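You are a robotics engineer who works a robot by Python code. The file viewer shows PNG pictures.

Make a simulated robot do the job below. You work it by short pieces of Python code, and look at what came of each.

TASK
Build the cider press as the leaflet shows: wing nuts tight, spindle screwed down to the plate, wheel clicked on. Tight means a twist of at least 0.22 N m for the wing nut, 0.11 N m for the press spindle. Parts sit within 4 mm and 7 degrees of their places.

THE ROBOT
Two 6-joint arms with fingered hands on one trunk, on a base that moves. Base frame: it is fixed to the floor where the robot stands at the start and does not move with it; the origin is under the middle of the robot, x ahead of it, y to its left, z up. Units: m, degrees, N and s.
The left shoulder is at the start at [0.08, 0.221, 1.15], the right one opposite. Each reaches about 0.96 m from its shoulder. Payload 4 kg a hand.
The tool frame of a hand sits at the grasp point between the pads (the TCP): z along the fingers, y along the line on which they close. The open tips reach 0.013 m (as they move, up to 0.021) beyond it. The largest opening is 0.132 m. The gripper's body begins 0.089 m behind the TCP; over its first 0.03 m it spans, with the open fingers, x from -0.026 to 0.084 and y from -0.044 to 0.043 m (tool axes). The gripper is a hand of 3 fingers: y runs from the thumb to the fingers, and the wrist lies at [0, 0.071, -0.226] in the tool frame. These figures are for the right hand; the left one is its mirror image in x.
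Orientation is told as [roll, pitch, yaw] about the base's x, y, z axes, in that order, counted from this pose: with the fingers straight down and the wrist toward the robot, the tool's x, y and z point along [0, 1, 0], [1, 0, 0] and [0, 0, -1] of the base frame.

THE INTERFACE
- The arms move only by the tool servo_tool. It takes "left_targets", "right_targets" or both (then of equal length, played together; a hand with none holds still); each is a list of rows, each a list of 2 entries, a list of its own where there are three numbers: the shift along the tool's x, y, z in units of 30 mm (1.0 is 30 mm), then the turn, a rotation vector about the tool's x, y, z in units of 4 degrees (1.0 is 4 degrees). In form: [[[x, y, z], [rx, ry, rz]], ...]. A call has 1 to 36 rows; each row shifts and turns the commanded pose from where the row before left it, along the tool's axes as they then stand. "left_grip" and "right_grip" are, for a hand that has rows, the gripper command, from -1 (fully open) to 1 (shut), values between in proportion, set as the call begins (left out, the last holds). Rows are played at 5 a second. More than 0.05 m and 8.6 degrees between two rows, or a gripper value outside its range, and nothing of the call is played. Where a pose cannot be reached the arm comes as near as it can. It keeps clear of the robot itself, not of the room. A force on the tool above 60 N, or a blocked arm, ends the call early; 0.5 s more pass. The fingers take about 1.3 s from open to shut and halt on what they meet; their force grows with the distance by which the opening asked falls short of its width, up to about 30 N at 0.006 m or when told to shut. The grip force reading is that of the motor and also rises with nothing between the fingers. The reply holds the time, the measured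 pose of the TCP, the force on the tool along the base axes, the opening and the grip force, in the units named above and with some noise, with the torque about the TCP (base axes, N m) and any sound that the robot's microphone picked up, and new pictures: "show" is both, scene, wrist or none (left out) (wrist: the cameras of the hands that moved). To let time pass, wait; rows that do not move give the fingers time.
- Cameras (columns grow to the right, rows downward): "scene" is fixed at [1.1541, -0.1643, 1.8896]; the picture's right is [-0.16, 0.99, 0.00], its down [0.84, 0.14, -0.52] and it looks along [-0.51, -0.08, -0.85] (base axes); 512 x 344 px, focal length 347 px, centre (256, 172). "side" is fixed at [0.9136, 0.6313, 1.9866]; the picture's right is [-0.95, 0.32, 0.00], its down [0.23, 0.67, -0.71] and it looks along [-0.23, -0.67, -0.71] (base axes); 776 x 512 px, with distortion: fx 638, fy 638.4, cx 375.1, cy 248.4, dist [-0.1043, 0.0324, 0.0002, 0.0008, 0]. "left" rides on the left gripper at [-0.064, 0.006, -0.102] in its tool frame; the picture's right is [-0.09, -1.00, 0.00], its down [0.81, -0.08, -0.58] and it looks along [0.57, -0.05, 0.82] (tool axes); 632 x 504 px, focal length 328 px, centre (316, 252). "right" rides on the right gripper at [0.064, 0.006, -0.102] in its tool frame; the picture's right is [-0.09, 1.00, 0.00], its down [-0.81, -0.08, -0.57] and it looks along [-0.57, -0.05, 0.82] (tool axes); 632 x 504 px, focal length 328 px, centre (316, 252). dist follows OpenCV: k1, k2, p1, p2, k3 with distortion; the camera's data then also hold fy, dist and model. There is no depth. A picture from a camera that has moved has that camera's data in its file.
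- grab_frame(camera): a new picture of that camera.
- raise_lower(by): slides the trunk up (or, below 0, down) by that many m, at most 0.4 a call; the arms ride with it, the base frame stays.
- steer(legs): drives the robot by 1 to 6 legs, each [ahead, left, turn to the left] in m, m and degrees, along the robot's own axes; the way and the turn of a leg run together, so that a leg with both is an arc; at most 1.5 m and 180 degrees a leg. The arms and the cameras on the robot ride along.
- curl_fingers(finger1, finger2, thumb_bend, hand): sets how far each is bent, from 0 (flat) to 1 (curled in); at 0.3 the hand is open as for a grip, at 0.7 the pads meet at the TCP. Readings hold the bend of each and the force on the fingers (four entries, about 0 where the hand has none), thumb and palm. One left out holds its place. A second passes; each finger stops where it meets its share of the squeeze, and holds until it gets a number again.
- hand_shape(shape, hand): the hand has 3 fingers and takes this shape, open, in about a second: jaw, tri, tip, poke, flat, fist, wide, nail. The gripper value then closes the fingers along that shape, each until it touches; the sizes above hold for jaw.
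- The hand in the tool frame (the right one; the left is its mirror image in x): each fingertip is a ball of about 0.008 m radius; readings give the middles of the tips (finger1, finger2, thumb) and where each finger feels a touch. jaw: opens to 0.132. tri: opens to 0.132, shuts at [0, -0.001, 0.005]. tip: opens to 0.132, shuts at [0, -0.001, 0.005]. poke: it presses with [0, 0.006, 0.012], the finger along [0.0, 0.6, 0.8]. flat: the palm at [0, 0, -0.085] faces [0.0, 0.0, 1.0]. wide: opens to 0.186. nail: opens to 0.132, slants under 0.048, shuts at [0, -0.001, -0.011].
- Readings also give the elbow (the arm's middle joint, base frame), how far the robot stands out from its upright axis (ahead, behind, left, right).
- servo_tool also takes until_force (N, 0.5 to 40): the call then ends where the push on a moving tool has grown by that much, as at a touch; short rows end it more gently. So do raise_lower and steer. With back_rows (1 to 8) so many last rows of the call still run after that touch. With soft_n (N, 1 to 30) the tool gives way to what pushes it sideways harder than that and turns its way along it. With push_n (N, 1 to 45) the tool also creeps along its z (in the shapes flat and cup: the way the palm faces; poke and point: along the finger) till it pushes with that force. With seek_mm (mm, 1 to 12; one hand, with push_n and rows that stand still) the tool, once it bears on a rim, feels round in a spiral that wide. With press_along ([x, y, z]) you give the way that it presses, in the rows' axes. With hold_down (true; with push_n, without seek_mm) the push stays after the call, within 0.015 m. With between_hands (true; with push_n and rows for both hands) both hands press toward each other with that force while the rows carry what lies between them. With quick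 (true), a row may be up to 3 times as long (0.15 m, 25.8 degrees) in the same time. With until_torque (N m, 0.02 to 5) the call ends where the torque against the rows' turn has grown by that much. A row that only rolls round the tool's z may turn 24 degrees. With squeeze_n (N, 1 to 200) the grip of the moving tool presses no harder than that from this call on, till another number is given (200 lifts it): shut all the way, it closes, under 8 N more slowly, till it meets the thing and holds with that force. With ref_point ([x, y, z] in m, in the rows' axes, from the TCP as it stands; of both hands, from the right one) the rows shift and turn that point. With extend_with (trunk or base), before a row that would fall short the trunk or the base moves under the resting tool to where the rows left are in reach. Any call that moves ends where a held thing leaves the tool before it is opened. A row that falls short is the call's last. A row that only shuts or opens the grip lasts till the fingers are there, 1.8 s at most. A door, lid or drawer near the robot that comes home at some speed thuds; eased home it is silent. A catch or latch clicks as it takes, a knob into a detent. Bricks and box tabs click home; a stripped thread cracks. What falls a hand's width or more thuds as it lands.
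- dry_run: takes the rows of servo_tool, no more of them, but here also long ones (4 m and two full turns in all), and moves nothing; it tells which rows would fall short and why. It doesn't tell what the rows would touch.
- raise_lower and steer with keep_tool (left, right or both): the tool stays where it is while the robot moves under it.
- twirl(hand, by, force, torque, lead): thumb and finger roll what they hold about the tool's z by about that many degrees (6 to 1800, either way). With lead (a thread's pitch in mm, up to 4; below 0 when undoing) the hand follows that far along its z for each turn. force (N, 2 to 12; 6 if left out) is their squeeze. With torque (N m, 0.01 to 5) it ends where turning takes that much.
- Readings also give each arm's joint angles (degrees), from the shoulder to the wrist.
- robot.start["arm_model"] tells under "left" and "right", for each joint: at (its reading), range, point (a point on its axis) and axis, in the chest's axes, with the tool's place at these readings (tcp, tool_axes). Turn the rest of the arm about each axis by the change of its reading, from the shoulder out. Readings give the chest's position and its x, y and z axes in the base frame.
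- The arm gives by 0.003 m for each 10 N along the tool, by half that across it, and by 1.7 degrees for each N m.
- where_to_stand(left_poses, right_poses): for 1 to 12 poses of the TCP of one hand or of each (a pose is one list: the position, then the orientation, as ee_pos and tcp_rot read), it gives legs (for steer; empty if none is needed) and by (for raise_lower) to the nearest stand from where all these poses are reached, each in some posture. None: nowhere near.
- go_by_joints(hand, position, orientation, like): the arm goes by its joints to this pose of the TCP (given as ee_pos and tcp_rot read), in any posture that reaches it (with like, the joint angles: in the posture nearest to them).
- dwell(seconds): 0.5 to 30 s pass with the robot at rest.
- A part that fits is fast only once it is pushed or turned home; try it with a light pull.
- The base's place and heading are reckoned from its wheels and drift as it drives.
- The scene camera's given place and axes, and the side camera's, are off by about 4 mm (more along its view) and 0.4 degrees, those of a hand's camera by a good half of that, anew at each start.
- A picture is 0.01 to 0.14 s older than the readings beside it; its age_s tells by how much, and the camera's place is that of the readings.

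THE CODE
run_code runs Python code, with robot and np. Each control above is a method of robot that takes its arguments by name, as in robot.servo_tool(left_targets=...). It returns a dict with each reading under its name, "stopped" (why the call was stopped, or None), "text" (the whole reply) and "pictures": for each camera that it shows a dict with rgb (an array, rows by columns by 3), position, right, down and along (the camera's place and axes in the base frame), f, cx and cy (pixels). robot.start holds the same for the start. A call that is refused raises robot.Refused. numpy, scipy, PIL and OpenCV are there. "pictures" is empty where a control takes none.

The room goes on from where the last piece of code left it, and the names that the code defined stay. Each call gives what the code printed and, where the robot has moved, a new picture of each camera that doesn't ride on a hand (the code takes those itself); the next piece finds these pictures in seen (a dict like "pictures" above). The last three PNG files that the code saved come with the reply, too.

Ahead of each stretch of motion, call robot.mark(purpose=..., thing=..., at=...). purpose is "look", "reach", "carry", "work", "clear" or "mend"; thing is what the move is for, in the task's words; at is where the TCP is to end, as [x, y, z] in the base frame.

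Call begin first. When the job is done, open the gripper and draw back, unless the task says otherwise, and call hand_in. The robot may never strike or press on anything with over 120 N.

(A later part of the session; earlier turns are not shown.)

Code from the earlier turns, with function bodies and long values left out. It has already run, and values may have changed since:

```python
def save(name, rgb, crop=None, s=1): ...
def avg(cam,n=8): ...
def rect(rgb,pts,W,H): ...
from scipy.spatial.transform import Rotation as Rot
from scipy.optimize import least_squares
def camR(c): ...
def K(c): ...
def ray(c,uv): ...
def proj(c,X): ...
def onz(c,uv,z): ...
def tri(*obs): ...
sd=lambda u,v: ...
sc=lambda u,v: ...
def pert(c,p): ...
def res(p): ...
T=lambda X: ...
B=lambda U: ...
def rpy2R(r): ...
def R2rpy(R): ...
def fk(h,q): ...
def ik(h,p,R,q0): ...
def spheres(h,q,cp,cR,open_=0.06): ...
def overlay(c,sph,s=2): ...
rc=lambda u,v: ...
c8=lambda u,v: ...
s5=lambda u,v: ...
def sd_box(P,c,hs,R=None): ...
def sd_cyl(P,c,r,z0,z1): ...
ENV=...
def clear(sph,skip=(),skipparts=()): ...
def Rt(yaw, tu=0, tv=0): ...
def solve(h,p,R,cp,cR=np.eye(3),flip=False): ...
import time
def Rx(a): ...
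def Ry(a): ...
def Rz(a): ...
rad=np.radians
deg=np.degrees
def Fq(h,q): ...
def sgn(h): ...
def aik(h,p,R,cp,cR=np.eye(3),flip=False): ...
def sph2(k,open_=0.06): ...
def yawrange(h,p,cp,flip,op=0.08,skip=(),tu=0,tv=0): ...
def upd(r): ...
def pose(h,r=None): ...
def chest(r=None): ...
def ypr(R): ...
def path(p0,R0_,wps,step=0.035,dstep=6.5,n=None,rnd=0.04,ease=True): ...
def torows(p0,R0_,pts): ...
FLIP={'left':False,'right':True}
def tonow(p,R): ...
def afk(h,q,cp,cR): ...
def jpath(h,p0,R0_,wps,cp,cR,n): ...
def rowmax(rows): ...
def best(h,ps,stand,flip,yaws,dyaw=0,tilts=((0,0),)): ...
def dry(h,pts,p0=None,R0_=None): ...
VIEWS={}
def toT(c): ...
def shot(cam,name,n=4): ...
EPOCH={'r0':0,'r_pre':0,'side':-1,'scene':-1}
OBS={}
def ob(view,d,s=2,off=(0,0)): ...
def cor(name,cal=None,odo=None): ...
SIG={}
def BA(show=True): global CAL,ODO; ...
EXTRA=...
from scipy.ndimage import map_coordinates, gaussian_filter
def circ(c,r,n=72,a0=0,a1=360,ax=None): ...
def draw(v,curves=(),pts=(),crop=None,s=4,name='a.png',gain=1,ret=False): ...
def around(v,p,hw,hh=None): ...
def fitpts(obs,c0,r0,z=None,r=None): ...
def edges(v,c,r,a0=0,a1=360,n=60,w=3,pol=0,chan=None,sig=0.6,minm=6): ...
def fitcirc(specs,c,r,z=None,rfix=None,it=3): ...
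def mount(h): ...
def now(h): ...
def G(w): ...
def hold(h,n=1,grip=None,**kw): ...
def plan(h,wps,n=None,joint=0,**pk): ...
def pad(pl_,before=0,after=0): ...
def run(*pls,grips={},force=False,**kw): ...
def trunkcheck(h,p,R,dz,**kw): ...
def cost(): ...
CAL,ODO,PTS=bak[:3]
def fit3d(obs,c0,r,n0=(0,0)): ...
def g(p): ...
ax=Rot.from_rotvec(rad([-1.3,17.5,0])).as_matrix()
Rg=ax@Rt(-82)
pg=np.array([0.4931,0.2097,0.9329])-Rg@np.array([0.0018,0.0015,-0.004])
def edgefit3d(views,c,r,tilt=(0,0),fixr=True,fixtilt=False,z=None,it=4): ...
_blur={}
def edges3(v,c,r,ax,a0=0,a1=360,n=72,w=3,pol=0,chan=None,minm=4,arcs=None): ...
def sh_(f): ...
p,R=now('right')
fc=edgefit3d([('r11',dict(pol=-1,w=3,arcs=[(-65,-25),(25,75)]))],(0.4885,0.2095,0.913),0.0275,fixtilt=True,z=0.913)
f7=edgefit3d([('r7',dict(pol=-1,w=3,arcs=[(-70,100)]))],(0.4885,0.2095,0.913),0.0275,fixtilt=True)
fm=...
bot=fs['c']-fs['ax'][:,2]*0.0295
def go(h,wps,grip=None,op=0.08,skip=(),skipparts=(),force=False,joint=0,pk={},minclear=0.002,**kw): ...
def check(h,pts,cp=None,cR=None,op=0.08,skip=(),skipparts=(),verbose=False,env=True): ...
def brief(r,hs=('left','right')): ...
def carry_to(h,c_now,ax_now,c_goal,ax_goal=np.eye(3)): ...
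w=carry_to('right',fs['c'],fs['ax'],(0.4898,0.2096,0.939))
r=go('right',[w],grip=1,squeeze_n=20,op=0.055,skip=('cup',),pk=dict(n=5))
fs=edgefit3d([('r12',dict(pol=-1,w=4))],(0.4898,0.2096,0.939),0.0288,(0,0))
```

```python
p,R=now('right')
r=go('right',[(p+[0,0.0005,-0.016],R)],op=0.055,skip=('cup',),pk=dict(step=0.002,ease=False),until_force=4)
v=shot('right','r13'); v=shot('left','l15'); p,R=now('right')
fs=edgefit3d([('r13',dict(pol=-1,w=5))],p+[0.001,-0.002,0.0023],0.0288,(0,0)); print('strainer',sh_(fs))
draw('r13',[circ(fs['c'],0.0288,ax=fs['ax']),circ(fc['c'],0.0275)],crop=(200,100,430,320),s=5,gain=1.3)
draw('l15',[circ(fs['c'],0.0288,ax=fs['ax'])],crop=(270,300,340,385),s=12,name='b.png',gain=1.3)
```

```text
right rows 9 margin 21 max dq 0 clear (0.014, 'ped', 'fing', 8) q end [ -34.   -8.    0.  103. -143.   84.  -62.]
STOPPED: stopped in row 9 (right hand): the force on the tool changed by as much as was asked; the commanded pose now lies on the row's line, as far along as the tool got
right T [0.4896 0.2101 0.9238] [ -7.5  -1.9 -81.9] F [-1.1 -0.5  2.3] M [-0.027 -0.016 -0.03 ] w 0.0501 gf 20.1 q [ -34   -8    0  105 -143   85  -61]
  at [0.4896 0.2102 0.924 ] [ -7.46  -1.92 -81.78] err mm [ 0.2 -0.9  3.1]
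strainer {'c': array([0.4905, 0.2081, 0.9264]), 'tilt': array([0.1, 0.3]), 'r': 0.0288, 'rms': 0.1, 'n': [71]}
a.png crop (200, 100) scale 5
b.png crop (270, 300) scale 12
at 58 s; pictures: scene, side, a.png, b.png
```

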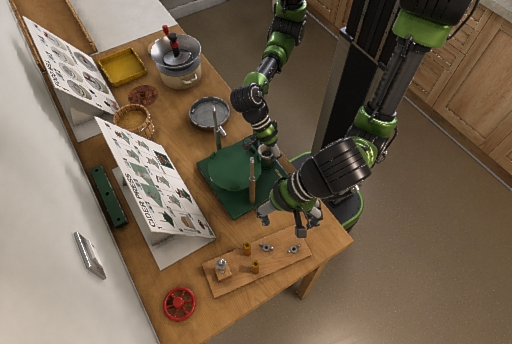

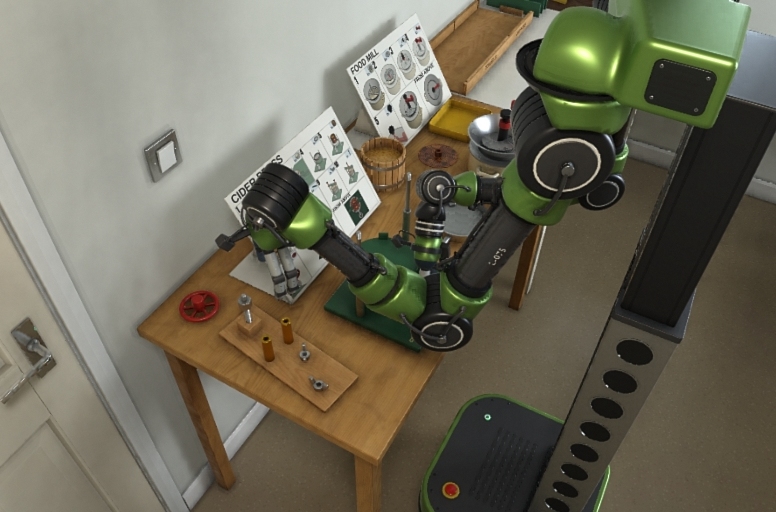

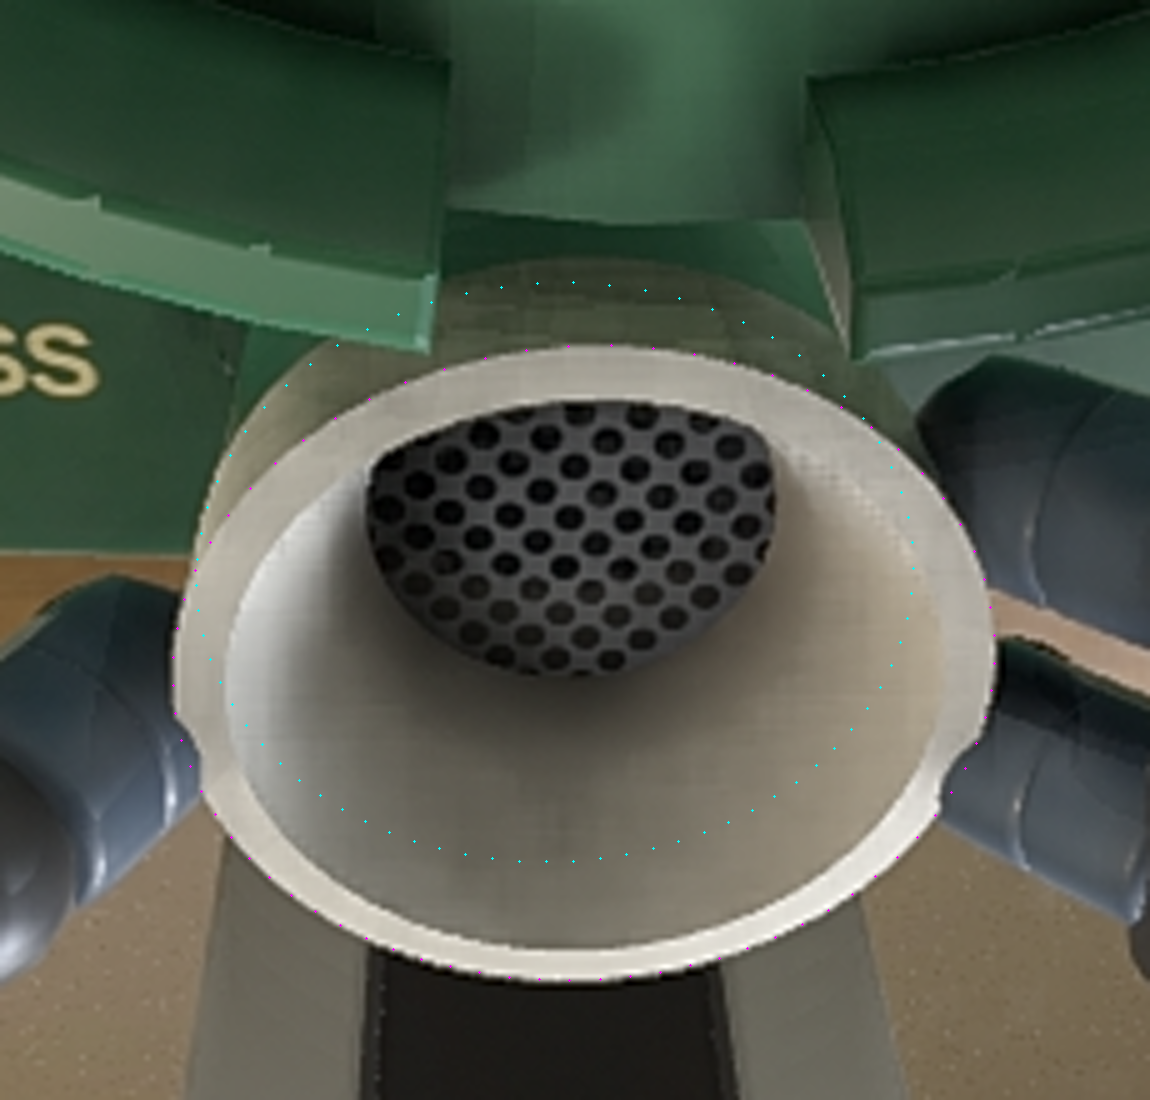

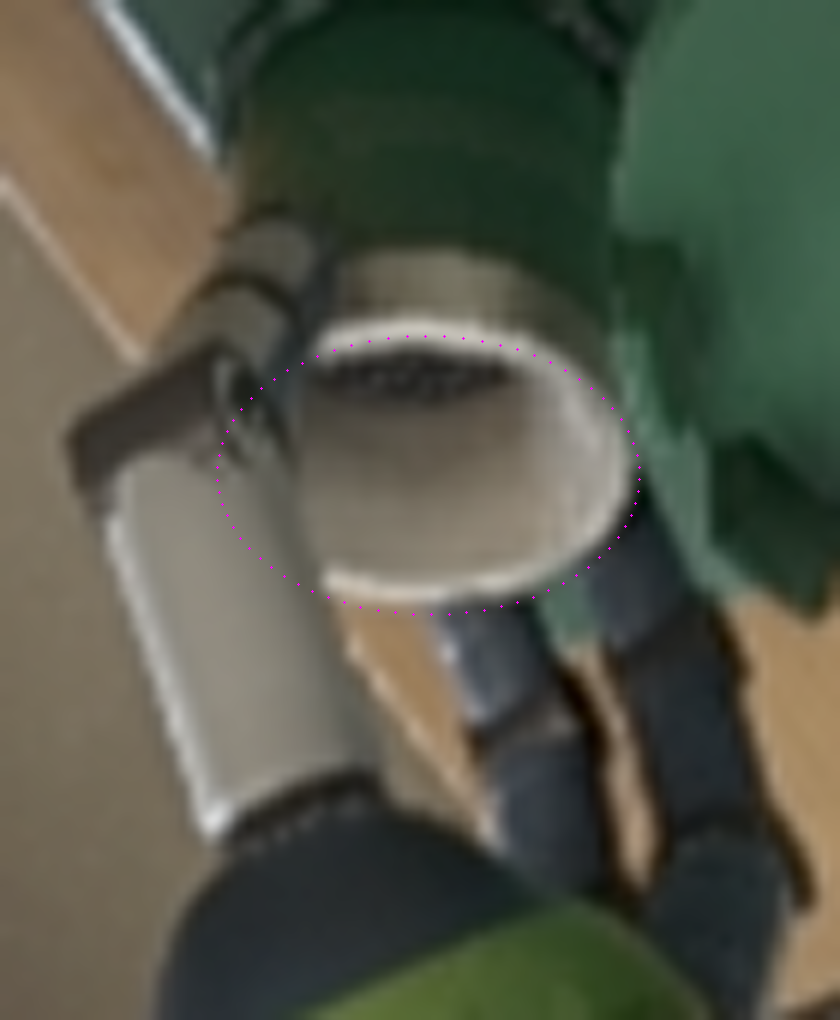

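```python
pn=edgefit3d([('l9',dict(pol=-1,w=3,arcs=[(180,360)])),('side',dict(pol=0,w=2,arcs=[(180,340)])),('r0',dict(pol=-1,w=4,arcs=[(-130,20)])),('r_pre',dict(pol=-1,w=4,arcs=[(30,110)])),('scene',dict(pol=-1,w=2,arcs=[(120,330)]))],(0.551,-0.10,0.868),0.078,fixtilt=True,fixr=False); print(sh_(pn))
draw('r_pre',[circ(pn['c'],pn['r']),circ(pn['c']*[1,1,0]+[0,0,0.84],pn['r'])],crop=(500,20,632,200),s=6,gain=1.3)
draw('l9',[circ(pn['c'],pn['r']),circ(pn['c']*[1,1,0]+[0,0,0.84],pn['r'])],crop=(330,330,450,430),s=9,gain=1.3,name='b.png')
draw('r0',[circ(pn['c'],pn['r']),circ(pn['c']*[1,1,0]+[0,0,0.84],pn['r'])],crop=(300,190,430,290),s=8,gain=1.3,name='c.png')
```

```text
{'c': array([ 0.5486, -0.0954,  0.8657]), 'tilt': array([0., 0.]), 'r': 0.07765, 'rms': 0.29, 'n': [26, 13, 30, 16, 33]}
a.png crop (500, 20) scale 6
b.png crop (330, 330) scale 9
c.png crop (300, 190) scale 8
at 58 s; pictures: a.png, b.png, c.png
```

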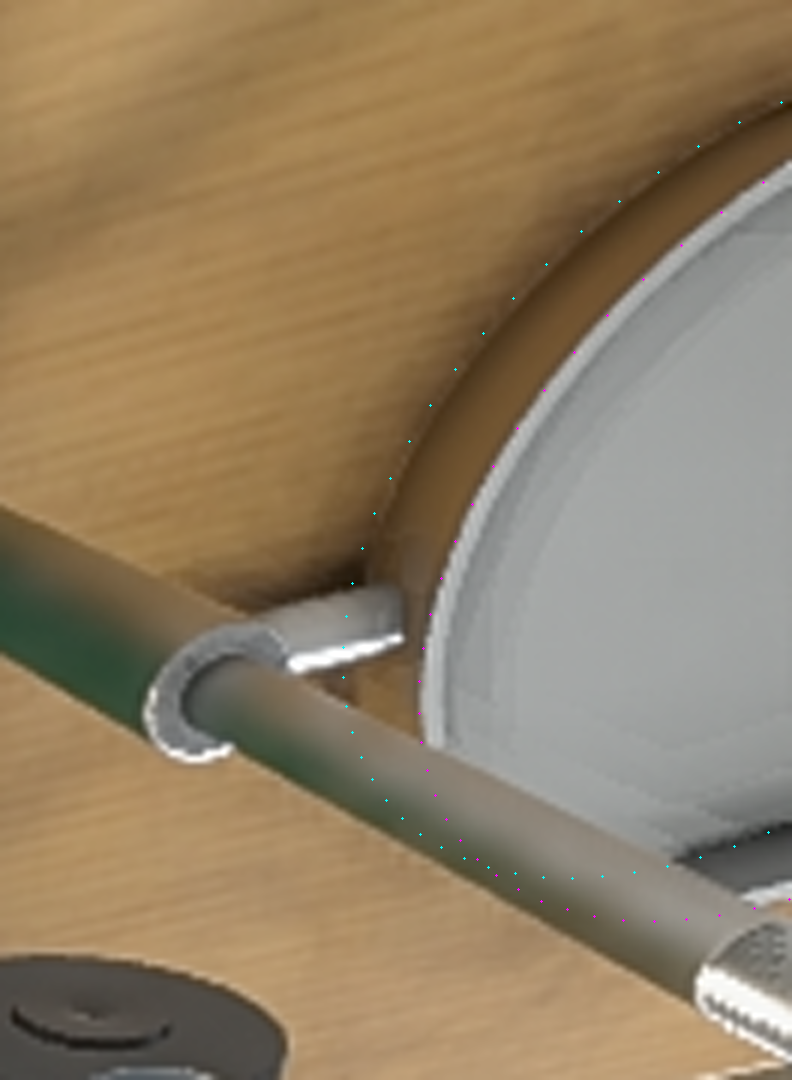

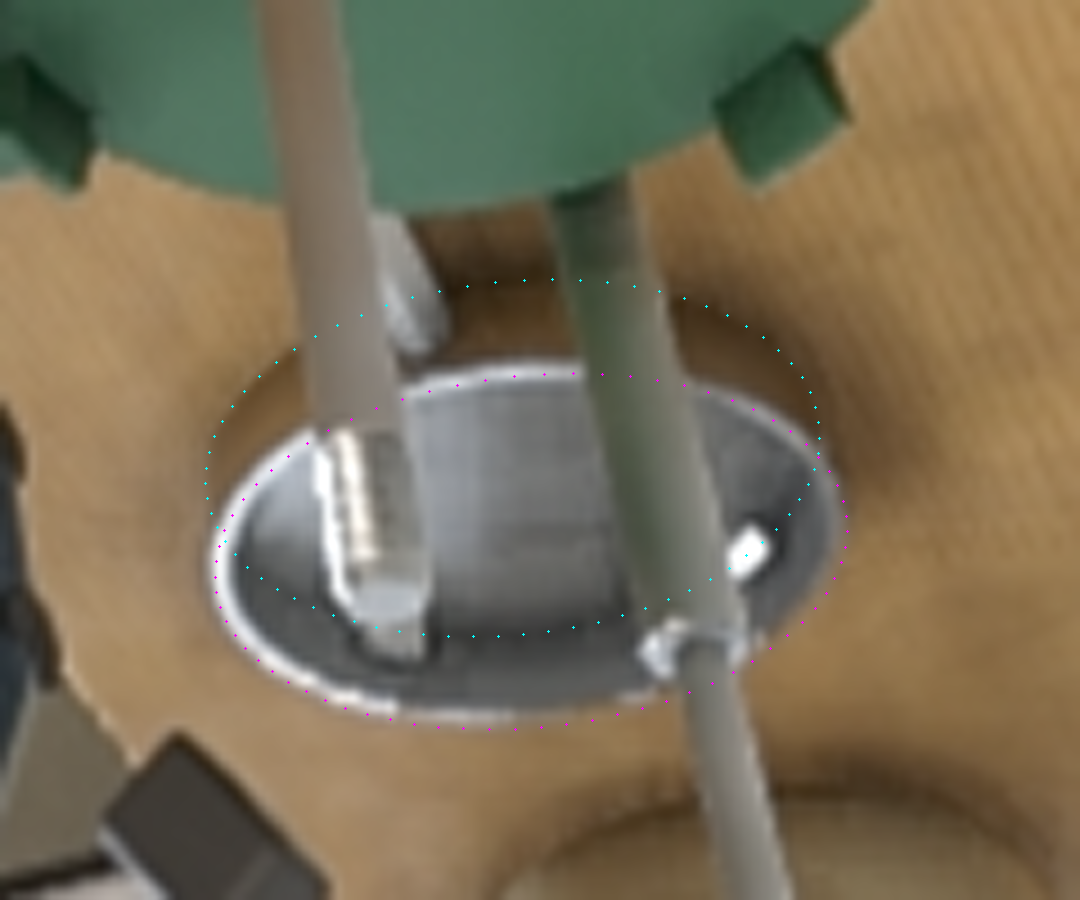

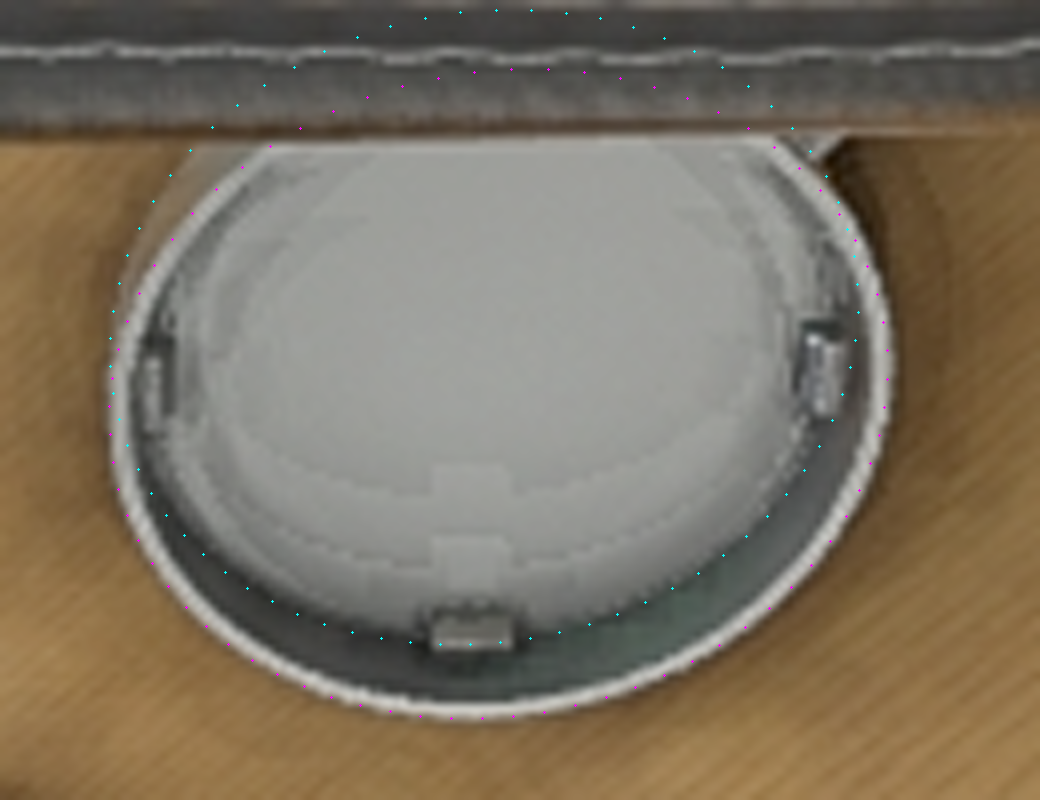

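```python
PC=np.array([0.6138,0.208])
ENV['cup']=lambda P:sd_cyl(P,(0.49,0.209),0.029,0.83,0.927)
cam=cor('r_pre')
for nm,uv in (('rear L a',(618,220)),('rear L b',(603,268)),('rear R a',(890,143)),('rear R b',(918,183))):
    X=onz(cam,np.array(uv)/2,0.945); d=X[:2]-PC; print(nm,np.linalg.norm(d).round(4),deg(np.arctan2(d[1],d[0])).round(1))
for k in ('lugL ib','lugR ib','lugR ob','lugL it','lugR it','lugL ot','lugR ot'):
    d=PTS[k][:2]-PC; print(k,np.linalg.norm(d).round(4),deg(np.arctan2(d[1],d[0])).round(1))
cp,cR=chest()
for dz in (0,0.055):
    W=[((0.549,-0.095,0.90),Rt(-123)),((0.53,-0.06,0.985),Rt(-110)),((0.50,0.10,0.99),Rt(-70)),((0.53,0.208,0.985),Rt(-48)),((0.614,0.208,0.98),Rt(-34)),((0.614,0.208,0.945),Rt(-34))]
    check('right',path((0.549,-0.095,0.853),Rt(-123),W),cp+[0,0,dz],cR,op=0.16,skip=('ped',),verbose=dz>0)
```

```text
rear L a 0.0844 51.0
rear L b 0.0858 66.8
rear R a 0.0789 -48.8
rear R b 0.0778 -65.7
lugL ib 0.0787 157.1
lugR ib 0.079 -174.0
lugR ob 0.0786 -158.2
lugL it 0.0868 172.7
lugR it 0.0861 -173.9
lugL ot 0.0864 157.5
lugR ot 0.086 -158.5
right rows 19 margin -2 max dq 7 clear (0.009, 'rods', 'fore', 18) q end [ -25.   13.    0.   83. -143.  114. -110.]
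0 [ 0.549 -0.095  0.872] [  25.  -12.    0.   89. -139.   76.  -92.] 25 (0.038, 'table', 'fing')
1 [ 0.546 -0.09   0.904] [  25.  -14.    0.   97. -140.   81.  -90.] 24 (0.07, 'table', 'fing')
2 [ 0.541 -0.08   0.935] [  24.  -15.    0.  103. -140.   86.  -88.] 24 (0.089, 'rods', 'fing')
3 [ 0.535 -0.067  0.963] [  21.  -17.    0.  109. -140.   91.  -87.] 24 (0.079, 'rods', 'fing')
4 [ 0.529 -0.049  0.98 ] [  18.  -17.    0.  112. -140.   94.  -87.] 21 (0.07, 'rods', 'fing')
5 [ 0.524 -0.026  0.986] [  14.  -18.    0.  114. -140.   96.  -88.] 19 (0.065, 'rods', 'fing')
6 [ 0.519 -0.001  0.987] [   9.  -18.    0.  114. -140.   97.  -89.] 18 (0.07, 'rods', 'fing')
7 [0.514 0.024 0.988] [   3.  -18.    0.  114. -140.   97.  -89.] 18 (0.058, 'rods', 'cam')
8 [0.51  0.049 0.988] [  -2.  -18.    0.  114. -140.   98.  -90.] 17 (0.033, 'rods', 'cam')
9 [0.505 0.074 0.989] [  -8.  -17.    0.  114. -140.   99.  -90.] 16 (0.017, 'rods', 'cam')
10 [0.504 0.101 0.989] [ -13.  -15.    0.  112. -140.   99.  -90.] 16 (0.02, 'rods', 'cam')
11 [0.509 0.13  0.989] [ -19.  -12.    0.  109. -140.  100.  -91.] 15 (0.04, 'rods', 'cam')
12 [0.517 0.16  0.987] [ -24.   -8.    0.  105. -140.  101.  -92.] 14 (0.023, 'rods', 'fing')
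13 [0.528 0.187 0.986] [ -27.   -4.    0.  101. -140.  103.  -94.] 12 (0.016, 'rods', 'fing')
14 [0.549 0.203 0.984] [ -28.    1.    0.   95. -140.  105.  -98.] 10 (0.016, 'rods', 'fing')
15 [0.578 0.208 0.982] [ -27.    7.    0.   88. -141.  109. -105.] 6 (0.03, 'rods', 'fing')
16 [0.603 0.208 0.971] [ -26.   11.    0.   81. -143.  109. -111.] 6 (0.035, 'rods', 'cam')
17 [0.614 0.208 0.957] [ -25.   13.    0.   76. -144.  108. -115.] 7 (0.029, 'rods', 'fore')
18 [0.614 0.208 0.945] [ -25.   14.    0.   73. -145.  107. -116.] 8 (0.021, 'rods', 'fore')
right rows 19 margin 6 max dq 7 clear (0.016, 'rods', 'fing', 13) q end [ -25.   14.    0.   73. -145.  107. -116.]
at 58 s; pictures: none, as the robot has not moved
```

```python
robot.mark(purpose='clear',thing='strainer',at=list(B((0.49,0.21,0.98))))
r=hold('right',2,grip=G(0.085),squeeze_n=20)
r=upd(robot.raise_lower(by=0.055)); brief(r); print(r['trunk travel left (down, up)'])
v=shot('right','r14')
fs=edgefit3d([('r14',dict(pol=-1,w=5))],(0.4905,0.2085,0.9264),0.0288,(0,0)); print('strainer',sh_(fs))
draw('r14',[circ(fs['c'],0.0288,ax=fs['ax'])],s=2,gain=1.3,name='b.png')
if np.abs(fs['tilt']).max()<4:
    robot.mark(purpose='reach',thing='juice pan',at=list(B((0.549,-0.095,0.855))))
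    r=go('right',[((0.485,0.10,0.985),Rt(-92)),((0.525,-0.05,0.975),Rt(-112)),((0.549,-0.095,0.955),Rt(-123))],grip=-1,op=0.13,pk=dict(step=0.032))
    r=upd(robot.hand_shape(shape='wide',hand='right')); brief(r,('right',)); print(r['right_fingertips'])
    v=shot('right','r15'); draw('r15',[circ(pn['c'],pn['r'])],s=2,gain=1.2)
```

```text
right T [0.489  0.2106 0.9238] [ -7.5  -1.8 -81.9] F [ 0.4 -0.5  1.1] M [ 0.042  0.003 -0.02 ] w 0.0854 gf 0.1 q [ -34   -8    0  105 -143   85  -61]
left T [0.6588 0.5335 1.2321] [  0.3   0.3 149.6] F [ 0.2  0.1 -1.2] M [-0.037  0.019 -0.01 ] w 0.0777 gf 0.2 q [  25   13    0  126   34 -110  145]
right T [0.49   0.2094 0.9783] [ -7.5  -1.8 -81.9] F [-0.1  0.5  0.3] M [ 0.    0.   -0.01] w 0.0854 gf 0.1 q [ -34   -8    0  104 -143   84  -61]
[-0.835, 0.005]
strainer {'c': array([0.4899, 0.2096, 0.9277]), 'tilt': array([0.2, 0.3]), 'r': 0.0288, 'rms': 0.1, 'n': [72]}
b.png crop (0, 0) scale 2
right rows 12 margin 21 max dq 7 clear (0.03, 'rods', 'cam', 3) q end [  26.  -15.    0.  106. -140.   86.  -83.]
right T [ 0.5499 -0.0962  0.9574] [   0.5   -0.1 -123. ] F [-0.4 -0.6 -0.4] M [-0.013 -0.015  0.07 ] w 0.1317 gf 0.1 q [  26  -15    0  107 -140   86  -84]
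  at [ 0.5491 -0.0953  0.9555] [   0.54   -0.09 -123.11] err mm [ 0.1 -0.3  0.5]
right T [ 0.5498 -0.0955  0.9579] [   0.5   -0.1 -123. ] F [-0.3 -0.8  0.8] M [-0.013 -0.015 -0.02 ] w 0.1856 gf 0.0 q [  26  -15    0  107 -140   86  -84]
[[0.0124, 0.1014, -0.012], [-0.0124, 0.1009, -0.0109], [0.0001, -0.1024, -0.0138]]
a.png crop (0, 0) scale 2
at 65 s; pictures: scene, side, b.png, a.png
```

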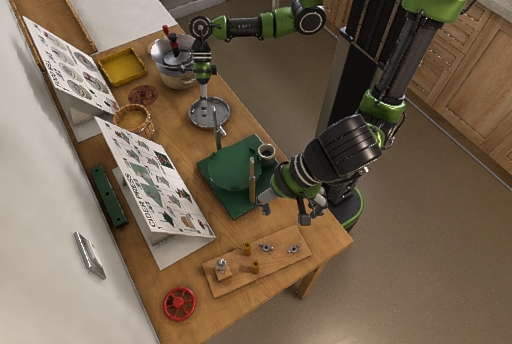

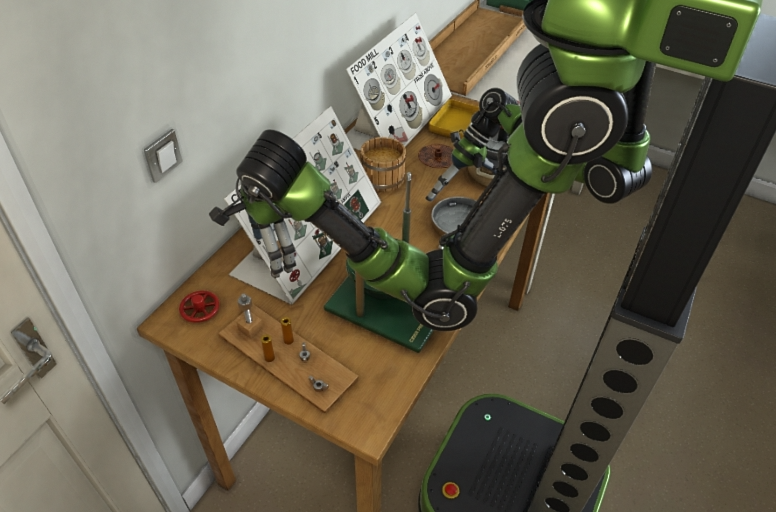

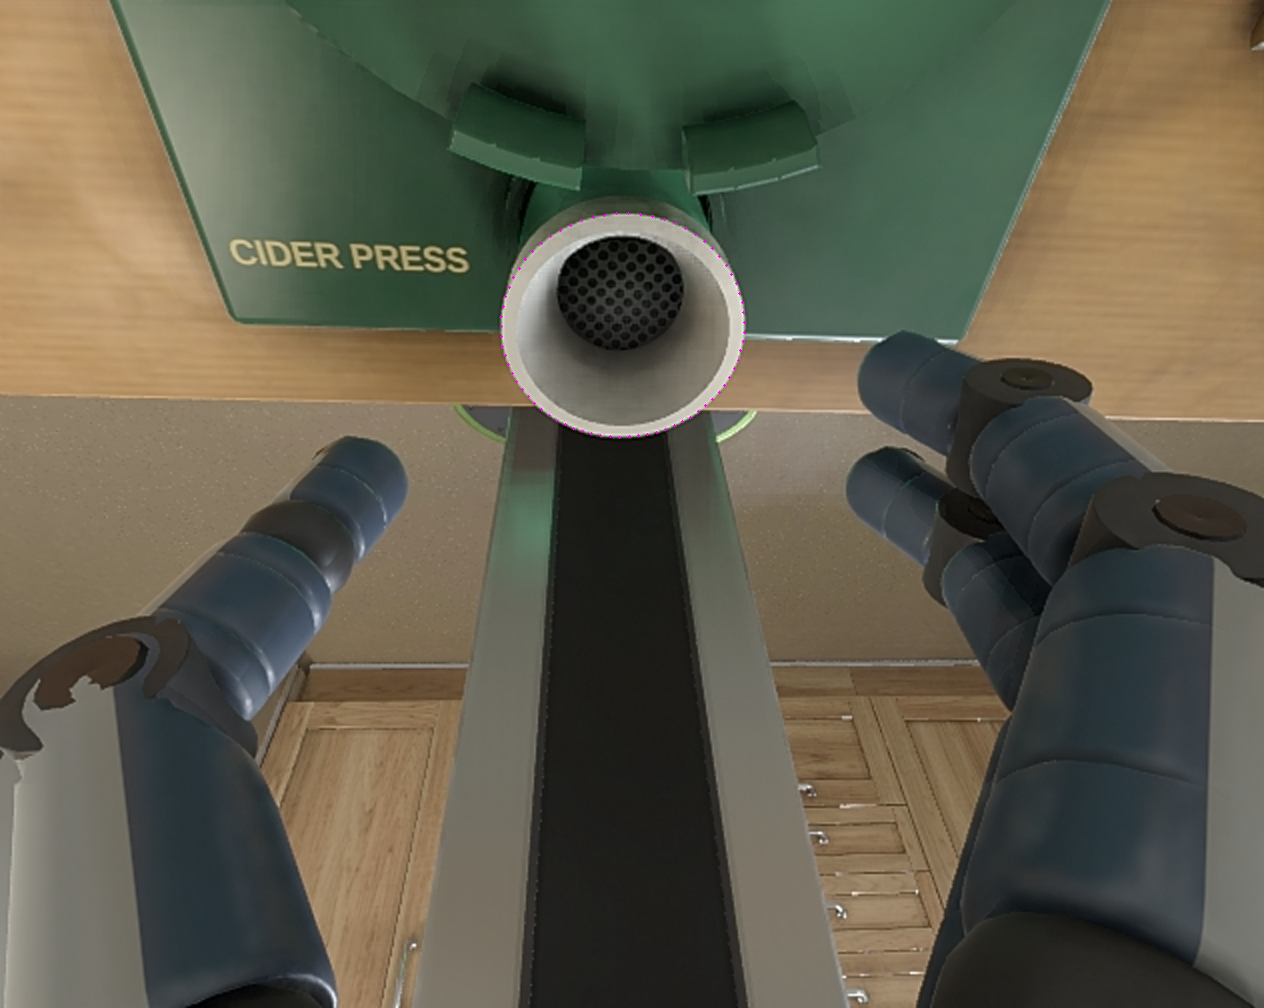

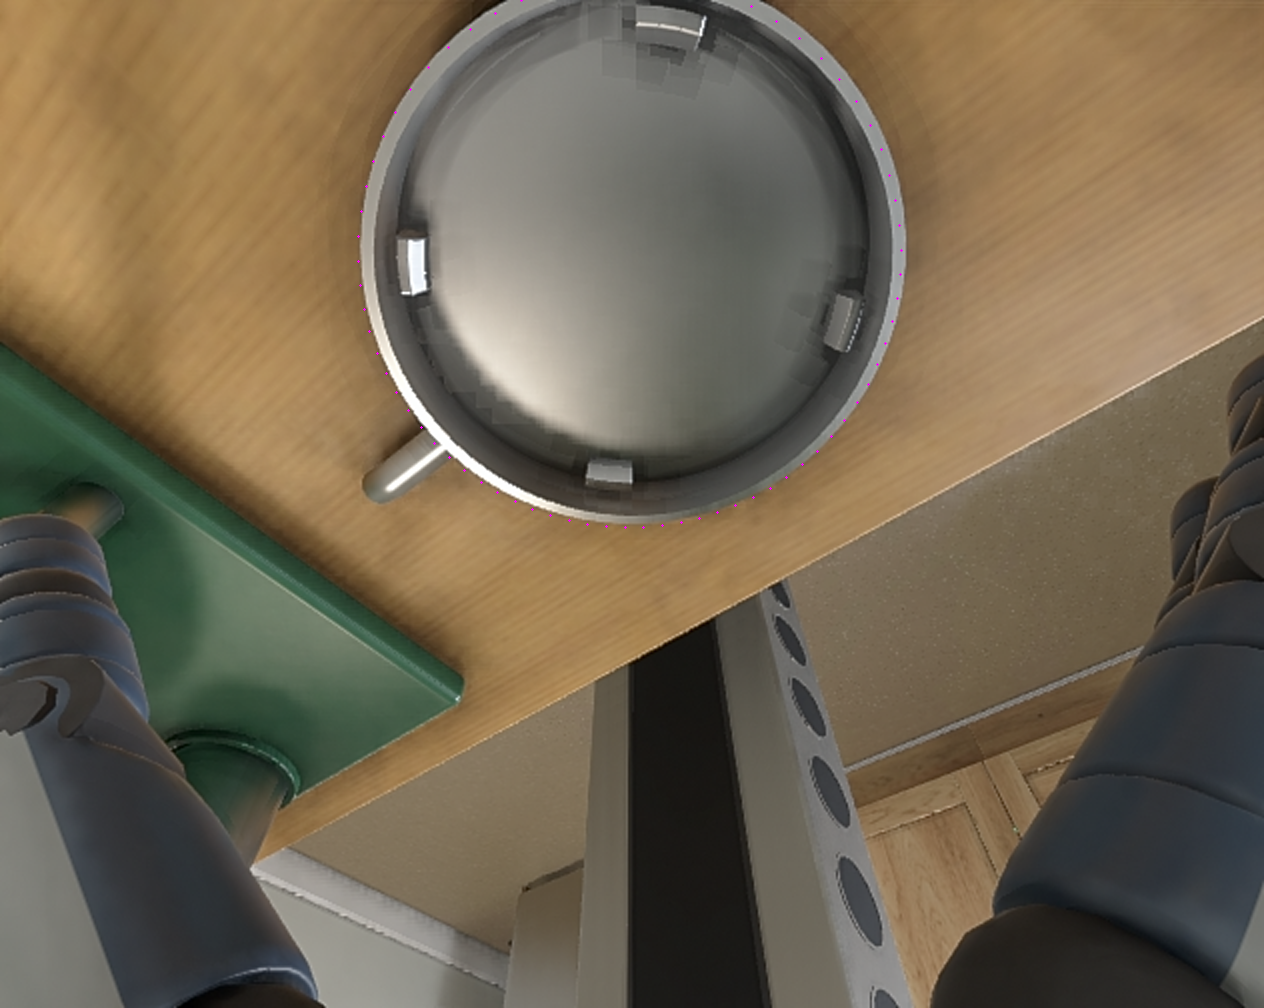

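```python
ob('r14',{'txt C':(244,251),'txt P':(354,263),'txt D':(283,255),'base FL':(232,322),'base FR':(968,343),'lugL ib':(473,85),'lugR ib':(682,127),'lugR ob':(795,100),'lugL ot':(448,150),'lugL it':(580,191),'lugR it':(690,194),'lugR ot':(821,166)})
ob('r15',{'base FR':(462,700)})
from scipy.sparse import lil_matrix
VN={}   # per-view pose noise
def cor(name,cal=None,odo=None,vn=None):
    cal=cal or CAL; odo=odo or ODO; vn=VN if vn is None else vn
    v=VIEWS[name] if isinstance(name,str) else name
    if 'M0' not in v: v['M0']=camR(v)
    d=dict(v); d.pop('M0'); M=v['M0']; c=cal[v['cam']]
    pos=v['position']+M.T@c[:3]; M=Rot.from_rotvec(c[3:]).as_matrix()@M
    if isinstance(name,str) and name in vn:
        n=vn[name]; pos=pos+n[:3]; M=M@Rot.from_rotvec(n[3:]).as_matrix().T
    e=EPOCH.get(name,None) if isinstance(name,str) else None
    if e==-1: e=0
    if e in odo:
        o=odo[e]; Z=Rz(o[2]); pv=np.array([0.175,0.19,0]); pos=Z@(pos-pv)+pv+[o[0],o[1],0]; M=M@Z.T
    d['position']=pos; d['right'],d['down'],d['along']=M; return d
HELD=[]  # (hand, point in camera frame, expected tool xy, sigma)
def BA(show=True,sp=0.0006,sr=0.07):
    global CAL,ODO,VN
    cnt={}
    for (v,k) in OBS: cnt.setdefault(k,[]).append(v)
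    ks=[k for k in cnt if len(cnt[k])>1]
    X0=np.array([PTS[k] if k in PTS else tri(*[(cor(v),OBS[(v,k)]) for v in cnt[k]])[0] for k in ks])
    vs=sorted({v for k in ks for v in cnt[k]}); es=sorted(ODO); hv=[v for v in vs if VIEWS[v]['cam'] in('left','right')]
    by={v:([i for i,k in enumerate(ks) if (v,k) in OBS],np.array([OBS[(v,k)] for k in ks if (v,k) in OBS]),np.array([SIG.get((v,k),SIG.get(k,0.6)) for k in ks if (v,k) in OBS])[:,None]) for v in vs}
    cams=('left','right','side','scene'); a=24+3*len(es); b=a+6*len(hv); MT={h:mount(h) for h in('left','right')}
    def un(p): return dict(zip(cams,p[:24].reshape(4,6))),dict(zip(es,p[24:a].reshape(-1,3))),dict(zip(hv,p[a:b].reshape(-1,6))),p[b:].reshape(-1,3)
    def rview(v,cal,odo,vn,X): 
        i,uv,s=by[v]; return ((proj(cor(v,cal,odo,vn),X[i])-uv)/s).ravel()
    def rest(p):
        cal,odo,vn,X=un(p); r=[]
        for h in('left','right'): r+= [cal[h][:3]/0.0018,cal[h][3:]/rad(0.2)]
        for h in('side','scene'): r+= [cal[h][:3]/0.004,cal[h][3:]/rad(0.4)]
        for e in es: r+=[odo[e]/np.array([0.006,0.006,rad(1)])]
        r.append((p[a:b].reshape(-1,6)/np.array([sp]*3+[rad(sr)]*3)).ravel())
        D=dict(zip(ks,X))
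        for g in EXTRA: r.append(np.atleast_1d(g(D,cal)))
        for h,xc,exp,sg in HELD:
            mp,mR=MT[h]; t=mp+mR.T@(cal[h][:3]+Rot.from_rotvec(cal[h][3:]).as_matrix().T@xc); r.append((t[:len(exp)]-exp)/sg)
        return np.concatenate(r)
    def f(p):
        u=un(p); return np.concatenate([rview(v,*u) for v in vs]+[rest(p)])
    p=np.r_[np.concatenate([CAL[h] for h in cams]),np.concatenate([ODO[e] for e in es]),np.concatenate([VN.get(v,np.zeros(6)) for v in hv]),X0.ravel()]
    for it in range(8):
        r0=f(p); J=np.zeros((len(r0),len(p))); row=0; eps=1e-6
        for v in vs:
            n=2*len(by[v][0]); ci=cams.index(VIEWS[v]['cam'])*6
            cols=list(range(ci,ci+6))+list(range(24,a))+(list(range(a+6*hv.index(v),a+6*hv.index(v)+6)) if v in hv else [])
            for j in cols:
                q=p.copy(); q[j]+=eps; J[row:row+n,j]=(rview(v,*un(q))-r0[row:row+n])/eps
            for d in range(3):
                q=p.copy(); q[b+d::3]+=eps; g=((rview(v,*un(q))-r0[row:row+n])/eps).reshape(-1,2)
                for m,i in enumerate(by[v][0]): J[row+2*m:row+2*m+2,b+3*i+d]=g[m]
            row+=n
        if it==0:
            JR=np.zeros((len(r0)-row,len(p)))
            for j in range(len(p)):
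                q=p.copy(); q[j]+=eps; JR[:,j]=(rest(q)-r0[row:])/eps
        J[row:]=JR
        w=np.ones(len(r0)); w[:row]=1/np.sqrt(1+(r0[:row]/1.5)**2)
        H=(J*w[:,None]).T@J; p=p-np.linalg.solve(H+1e-3*np.eye(len(p)),(J*w[:,None]).T@r0)
    CAL,ODO,VN,X=un(p); PTS.update(dict(zip(ks,X))); sdv=np.sqrt(np.diag(np.linalg.inv(H+1e-3*np.eye(len(p)))))
    if show:
        for i,h in enumerate(cams): print(h,(CAL[h][:3]*1000).round(1),deg(CAL[h][3:]).round(2),'sd',(sdv[i*6:i*6+3]*1000).round(1))
        print('odo',{e:((o[:2]*1000).round(1),deg(o[2]).round(2)) for e,o in ODO.items()})
        print('view shifts',{v:(n[:3]*1000).round(1).tolist() for v,n in VN.items()})
        for i,k in enumerate(ks):
            if show is True or k in show: print(k,PTS[k].round(4),(sdv[b+3*i:b+3*i+3]*1000).round(1),{v:round(float(np.linalg.norm(proj(cor(v),PTS[k])[0]-OBS[(v,k)])),1) for v in cnt[k]})
def incam(v,X):
    c=cor(v); return camR(c)@(np.array(X)-c['position'])
f7=edgefit3d([('r7',dict(pol=-1,w=3))],(0.4892,0.2053,0.9729),0.0288); print(sh_(f7))
HELD.append(('right',incam('r7',f7['c']-f7['ax'][:,2]*0.008),np.array([0,0.0006]),0.0007))
f4=edgefit3d([('l4',dict(pol=-1,w=3,arcs=[(40,320)]))],(0.4914,0.2123,0.9456),0.0275); print(sh_(f4))
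HELD.append(('left',incam('l4',f4['c']-f4['ax'][:,2]*0.024),np.array([0,0.0025]),0.001))
t0=time.time(); BA(show=['txt C','base FL','lugL ib','lugR ib','lugR ob','lugL it','lugR it','rodL top','rodR top','rodL shoulder','rodR shoulder','sleeve1 top','nut2','beam h1','table corner FL']); print(time.time()-t0)
pn=edgefit3d([('r15',dict(pol=0,w=3,arcs=[(20,280)]))],pn['c'],pn['r'],fixtilt=True,fixr=False,z=0.866); print(sh_(pn))
c=cor('r15'); a=onz(c,np.array((432,445))/2,0.853); b=onz(c,np.array((374,490))/2,0.847); print(a,b,[deg(np.arctan2(*(x-pn['c'])[1::-1])).round(1) for x in (a,b)],np.linalg.norm((b-pn['c'])[:2]))
for uv in ((414,264),(670,28),(843,321),(609,473)):
    x=onz(c,np.array(uv)/2,0.852)-pn['c']; print(np.linalg.norm(x[:2]).round(4),deg(np.arctan2(x[1],x[0])).round(1))
draw('r15',[circ(pn['c'],pn['r'])],crop=(160,0,470,280),s=4)
```

```text
{'c': array([0.4888, 0.2051, 0.9717]), 'tilt': array([1. , 0.7]), 'r': 0.0288, 'rms': 0.1, 'n': [71]}
{'c': array([0.4908, 0.2136, 0.9455]), 'tilt': array([-0.5, -0.2]), 'r': 0.0275, 'rms': 0.11, 'n': [53]}
left [-2.2  1.6 -1.5] [-0.01 -0.03  0.37] sd [0.6 0.8 1. ]
right [ 1.7 -1.5  1.8] [ 0.    0.14 -0.16] sd [0.5 0.9 1. ]
side [ 2.4  1.1 -3.9] [-0.15 -0.26 -0.02] sd [3.1 3.2 2.4]
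scene [ 3.6 -0.2  0.3] [-0.   -0.4   0.05] sd [2.8 3.  2.1]
odo {0: (array([1. , 1.5]), np.float64(-0.4))}
view shifts {'l1': [0.1, -0.2, 0.3], 'l2': [0.1, 0.2, -0.2], 'l4': [-0.3, 0.1, -0.6], 'l5': [0.4, 0.1, 0.7], 'l6': [0.2, 0.3, -0.5], 'l7': [-0.4, -0.2, 0.0], 'l9': [-0.1, 0.1, 0.5], 'r0': [-0.0, -0.1, 0.0], 'r1': [-0.1, 0.2, 0.2], 'r14': [0.3, -0.5, -0.2], 'r15': [-0.0, -0.0, 0.0], 'r2': [-0.5, -0.3, -0.0], 'r3': [-0.1, 0.0, -0.1], 'r4': [-0.2, -0.3, -0.2], 'r6': [0.3, 0.5, 0.1], 'r7': [0.3, -0.0, -0.2], 'r_pre': [0.2, 0.1, 0.0]}
table corner FL [0.414  0.5984 0.8389] [1.7 0.9 2.6] {'side': 1.2, 'scene': 0.4, 'l1': 0.4, 'l6': 0.4, 'l7': 0.2, 'l9': 0.6}
base FL [0.4554 0.338  0.858 ] [0.7 0.8 1.5] {'side': 0.5, 'scene': 0.5, 'r_pre': 0.6, 'l1': 0.7, 'l4': 0.8, 'l6': 1.2, 'l7': 1.5, 'r7': 1.5, 'l9': 1.1, 'r14': 1.1}
rodL top [0.6146 0.3165 1.1162] [0.6 0.7 1.3] {'side': 0.4, 'scene': 0.3, 'r_pre': 0.3, 'l6': 0.2}
rodR top [0.6117 0.1008 1.1163] [0.6 0.7 1.3] {'side': 0.7, 'scene': 0.3, 'r1': 0.1}
rodL shoulder [0.6145 0.3166 1.008 ] [0.6 0.6 1.3] {'side': 0.1, 'scene': 0.1, 'r_pre': 0.1, 'r1': 0.7, 'l6': 0.4, 'l9': 0.5}
sleeve1 top [0.7194 0.4533 0.9183] [0.6 0.7 1.4] {'side': 0.4, 'scene': 0.3, 'r_pre': 0.4, 'r1': 0.4, 'l6': 0.3, 'r2': 0.2, 'l9': 0.3}
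nut2 [0.5954 0.5227 0.8606] [0.7 0.6 1.5] {'side': 0.2, 'scene': 0.1, 'r_pre': 0.6, 'r1': 0.3, 'l6': 0.2, 'r2': 0.1, 'l7': 0.2, 'l9': 0.1}
beam h1 [ 1.0053 -0.0756  0.862 ] [0.7 0.9 2.2] {'scene': 0.2, 'r1': 0.3, 'r2': 0.3, 'r6': 0.1}
rodR shoulder [0.6117 0.1008 1.008 ] [0.6 0.6 1.3] {'r_pre': 0.4, 'r1': 0.3, 'l6': 0.3, 'r2': 0.3, 'l9': 0.3}
txt C [0.48   0.3256 0.8598] [0.5 0.6 1.3] {'l4': 0.2, 'r_pre': 0.1, 'l1': 0.7, 'l6': 0.7, 'l7': 0.8, 'r7': 0.4, 'r14': 0.2}
lugL ib [0.5406 0.2388 0.9307] [0.5 0.5 1.9] {'l4': 0.2, 'r_pre': 0.6, 'r7': 0.7, 'r14': 0.8}
lugR ib [0.5349 0.2001 0.9294] [0.5 0.6 1.7] {'l4': 0.2, 'r_pre': 0.1, 'l5': 0.2, 'r7': 0.2, 'r14': 0.0}
lugR ob [0.5401 0.1793 0.9294] [0.5 0.7 1.7] {'l4': 0.2, 'r_pre': 0.0, 'r7': 0.1, 'r14': 0.3}
lugL it [0.527  0.2193 0.9425] [0.6 0.5 1.6] {'l4': 0.6, 'r_pre': 0.9, 'l5': 0.7, 'r7': 0.5, 'r14': 0.8}
lugR it [0.5276 0.1994 0.9452] [0.6 0.6 1.7] {'l4': 0.4, 'r_pre': 1.1, 'r7': 0.1, 'r14': 0.6}
0.6808879375457764
{'c': array([ 0.5487, -0.0963,  0.866 ]), 'tilt': array([0., 0.]), 'r': 0.07756, 'rms': 0.1, 'n': [52]}
[ 0.5521 -0.0081  0.853 ] [0.5513 0.0278 0.847 ] [np.float64(87.8), np.float64(88.8)] 0.12420823420778089
0.0667 43.2
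0.0677 -46.5
0.067 -135.6
0.0653 133.7
a.png crop (160, 0) scale 4
at 65 s; pictures: a.png
```

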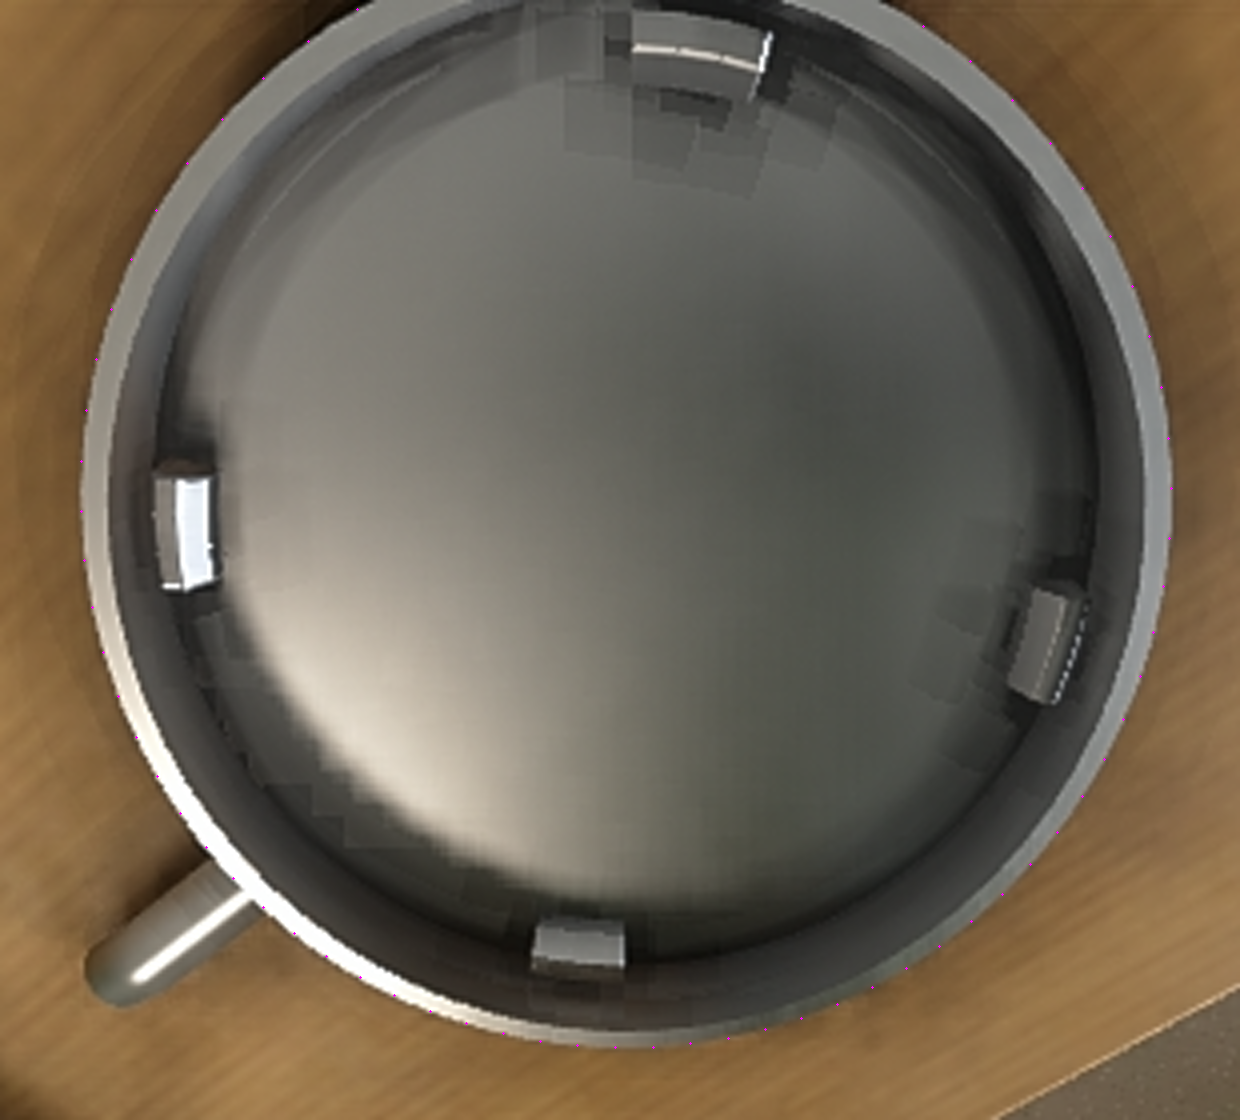

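```python
PC=(PTS['rodL top'][:2]+PTS['rodR top'][:2])/2; d=PTS['rodL top']-PTS['rodR top']; PANG=deg(np.arctan2(d[1],d[0]))-90; print(PC,PANG)
ENV['rods']=lambda P:np.minimum(sd_cyl(P,PTS['rodL top'][:2],0.009,0.83,1.117),sd_cyl(P,PTS['rodR top'][:2],0.009,0.83,1.117))
ENV['mill']=lambda P:np.minimum(sd_cyl(P,(0.547,-0.36),0.095,0.83,0.975),np.minimum(sd_cyl(P,(0.547,-0.36),0.02,0.83,1.045),sd_cyl(P,(0.547,-0.43),0.015,0.97,1.04)))
r=go('right',[((0.5487,-0.0963,0.8555),Rt(-123.6))],op=0.185,pk=dict(step=0.022))
r=hold('right',1,grip=1,squeeze_n=26); print(r['right_finger forces'],r['right_fingertips'])
v=shot('right','r16'); draw('r16',[circ(pn['c'],pn['r'])],s=2)
```

```text
[0.6132 0.2087] -0.7619514435422445
right rows 7 margin 24 max dq 4 clear (0.021, 'table', 'fing', 6) q end [  26.  -11.    0.   86. -138.   74.  -94.]
right T [ 0.5465 -0.0966  0.8559] [  -0.1   -0.2 -123.5] F [ 0.1 -0.5  0.7] M [-0.013 -0.015 -0.02 ] w 0.1856 gf 0.0 q [  26  -12    0   87 -139   74  -94]
  at [ 0.5465 -0.0967  0.8563] [  -0.25   -0.11 -123.48] err mm [-2.2 -0.4  0.8]
right T [ 0.5472 -0.0956  0.8577] [  -0.1    0.2 -123.6] F [ 0.6 -0.5  3.6] M [ 0.155 -0.097  0.02 ] w 0.1577 gf 26.5 q [  26  -12    0   87 -138   74  -94]
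[10.7, 12.1, 0.1, 0.0, 22.8, 0.0] [[0.012, 0.0841, -0.0025], [-0.0112, 0.0843, -0.0005], [0.0004, -0.0863, -0.0039]]
a.png crop (0, 0) scale 2
at 69 s; pictures: scene, side, a.png
```

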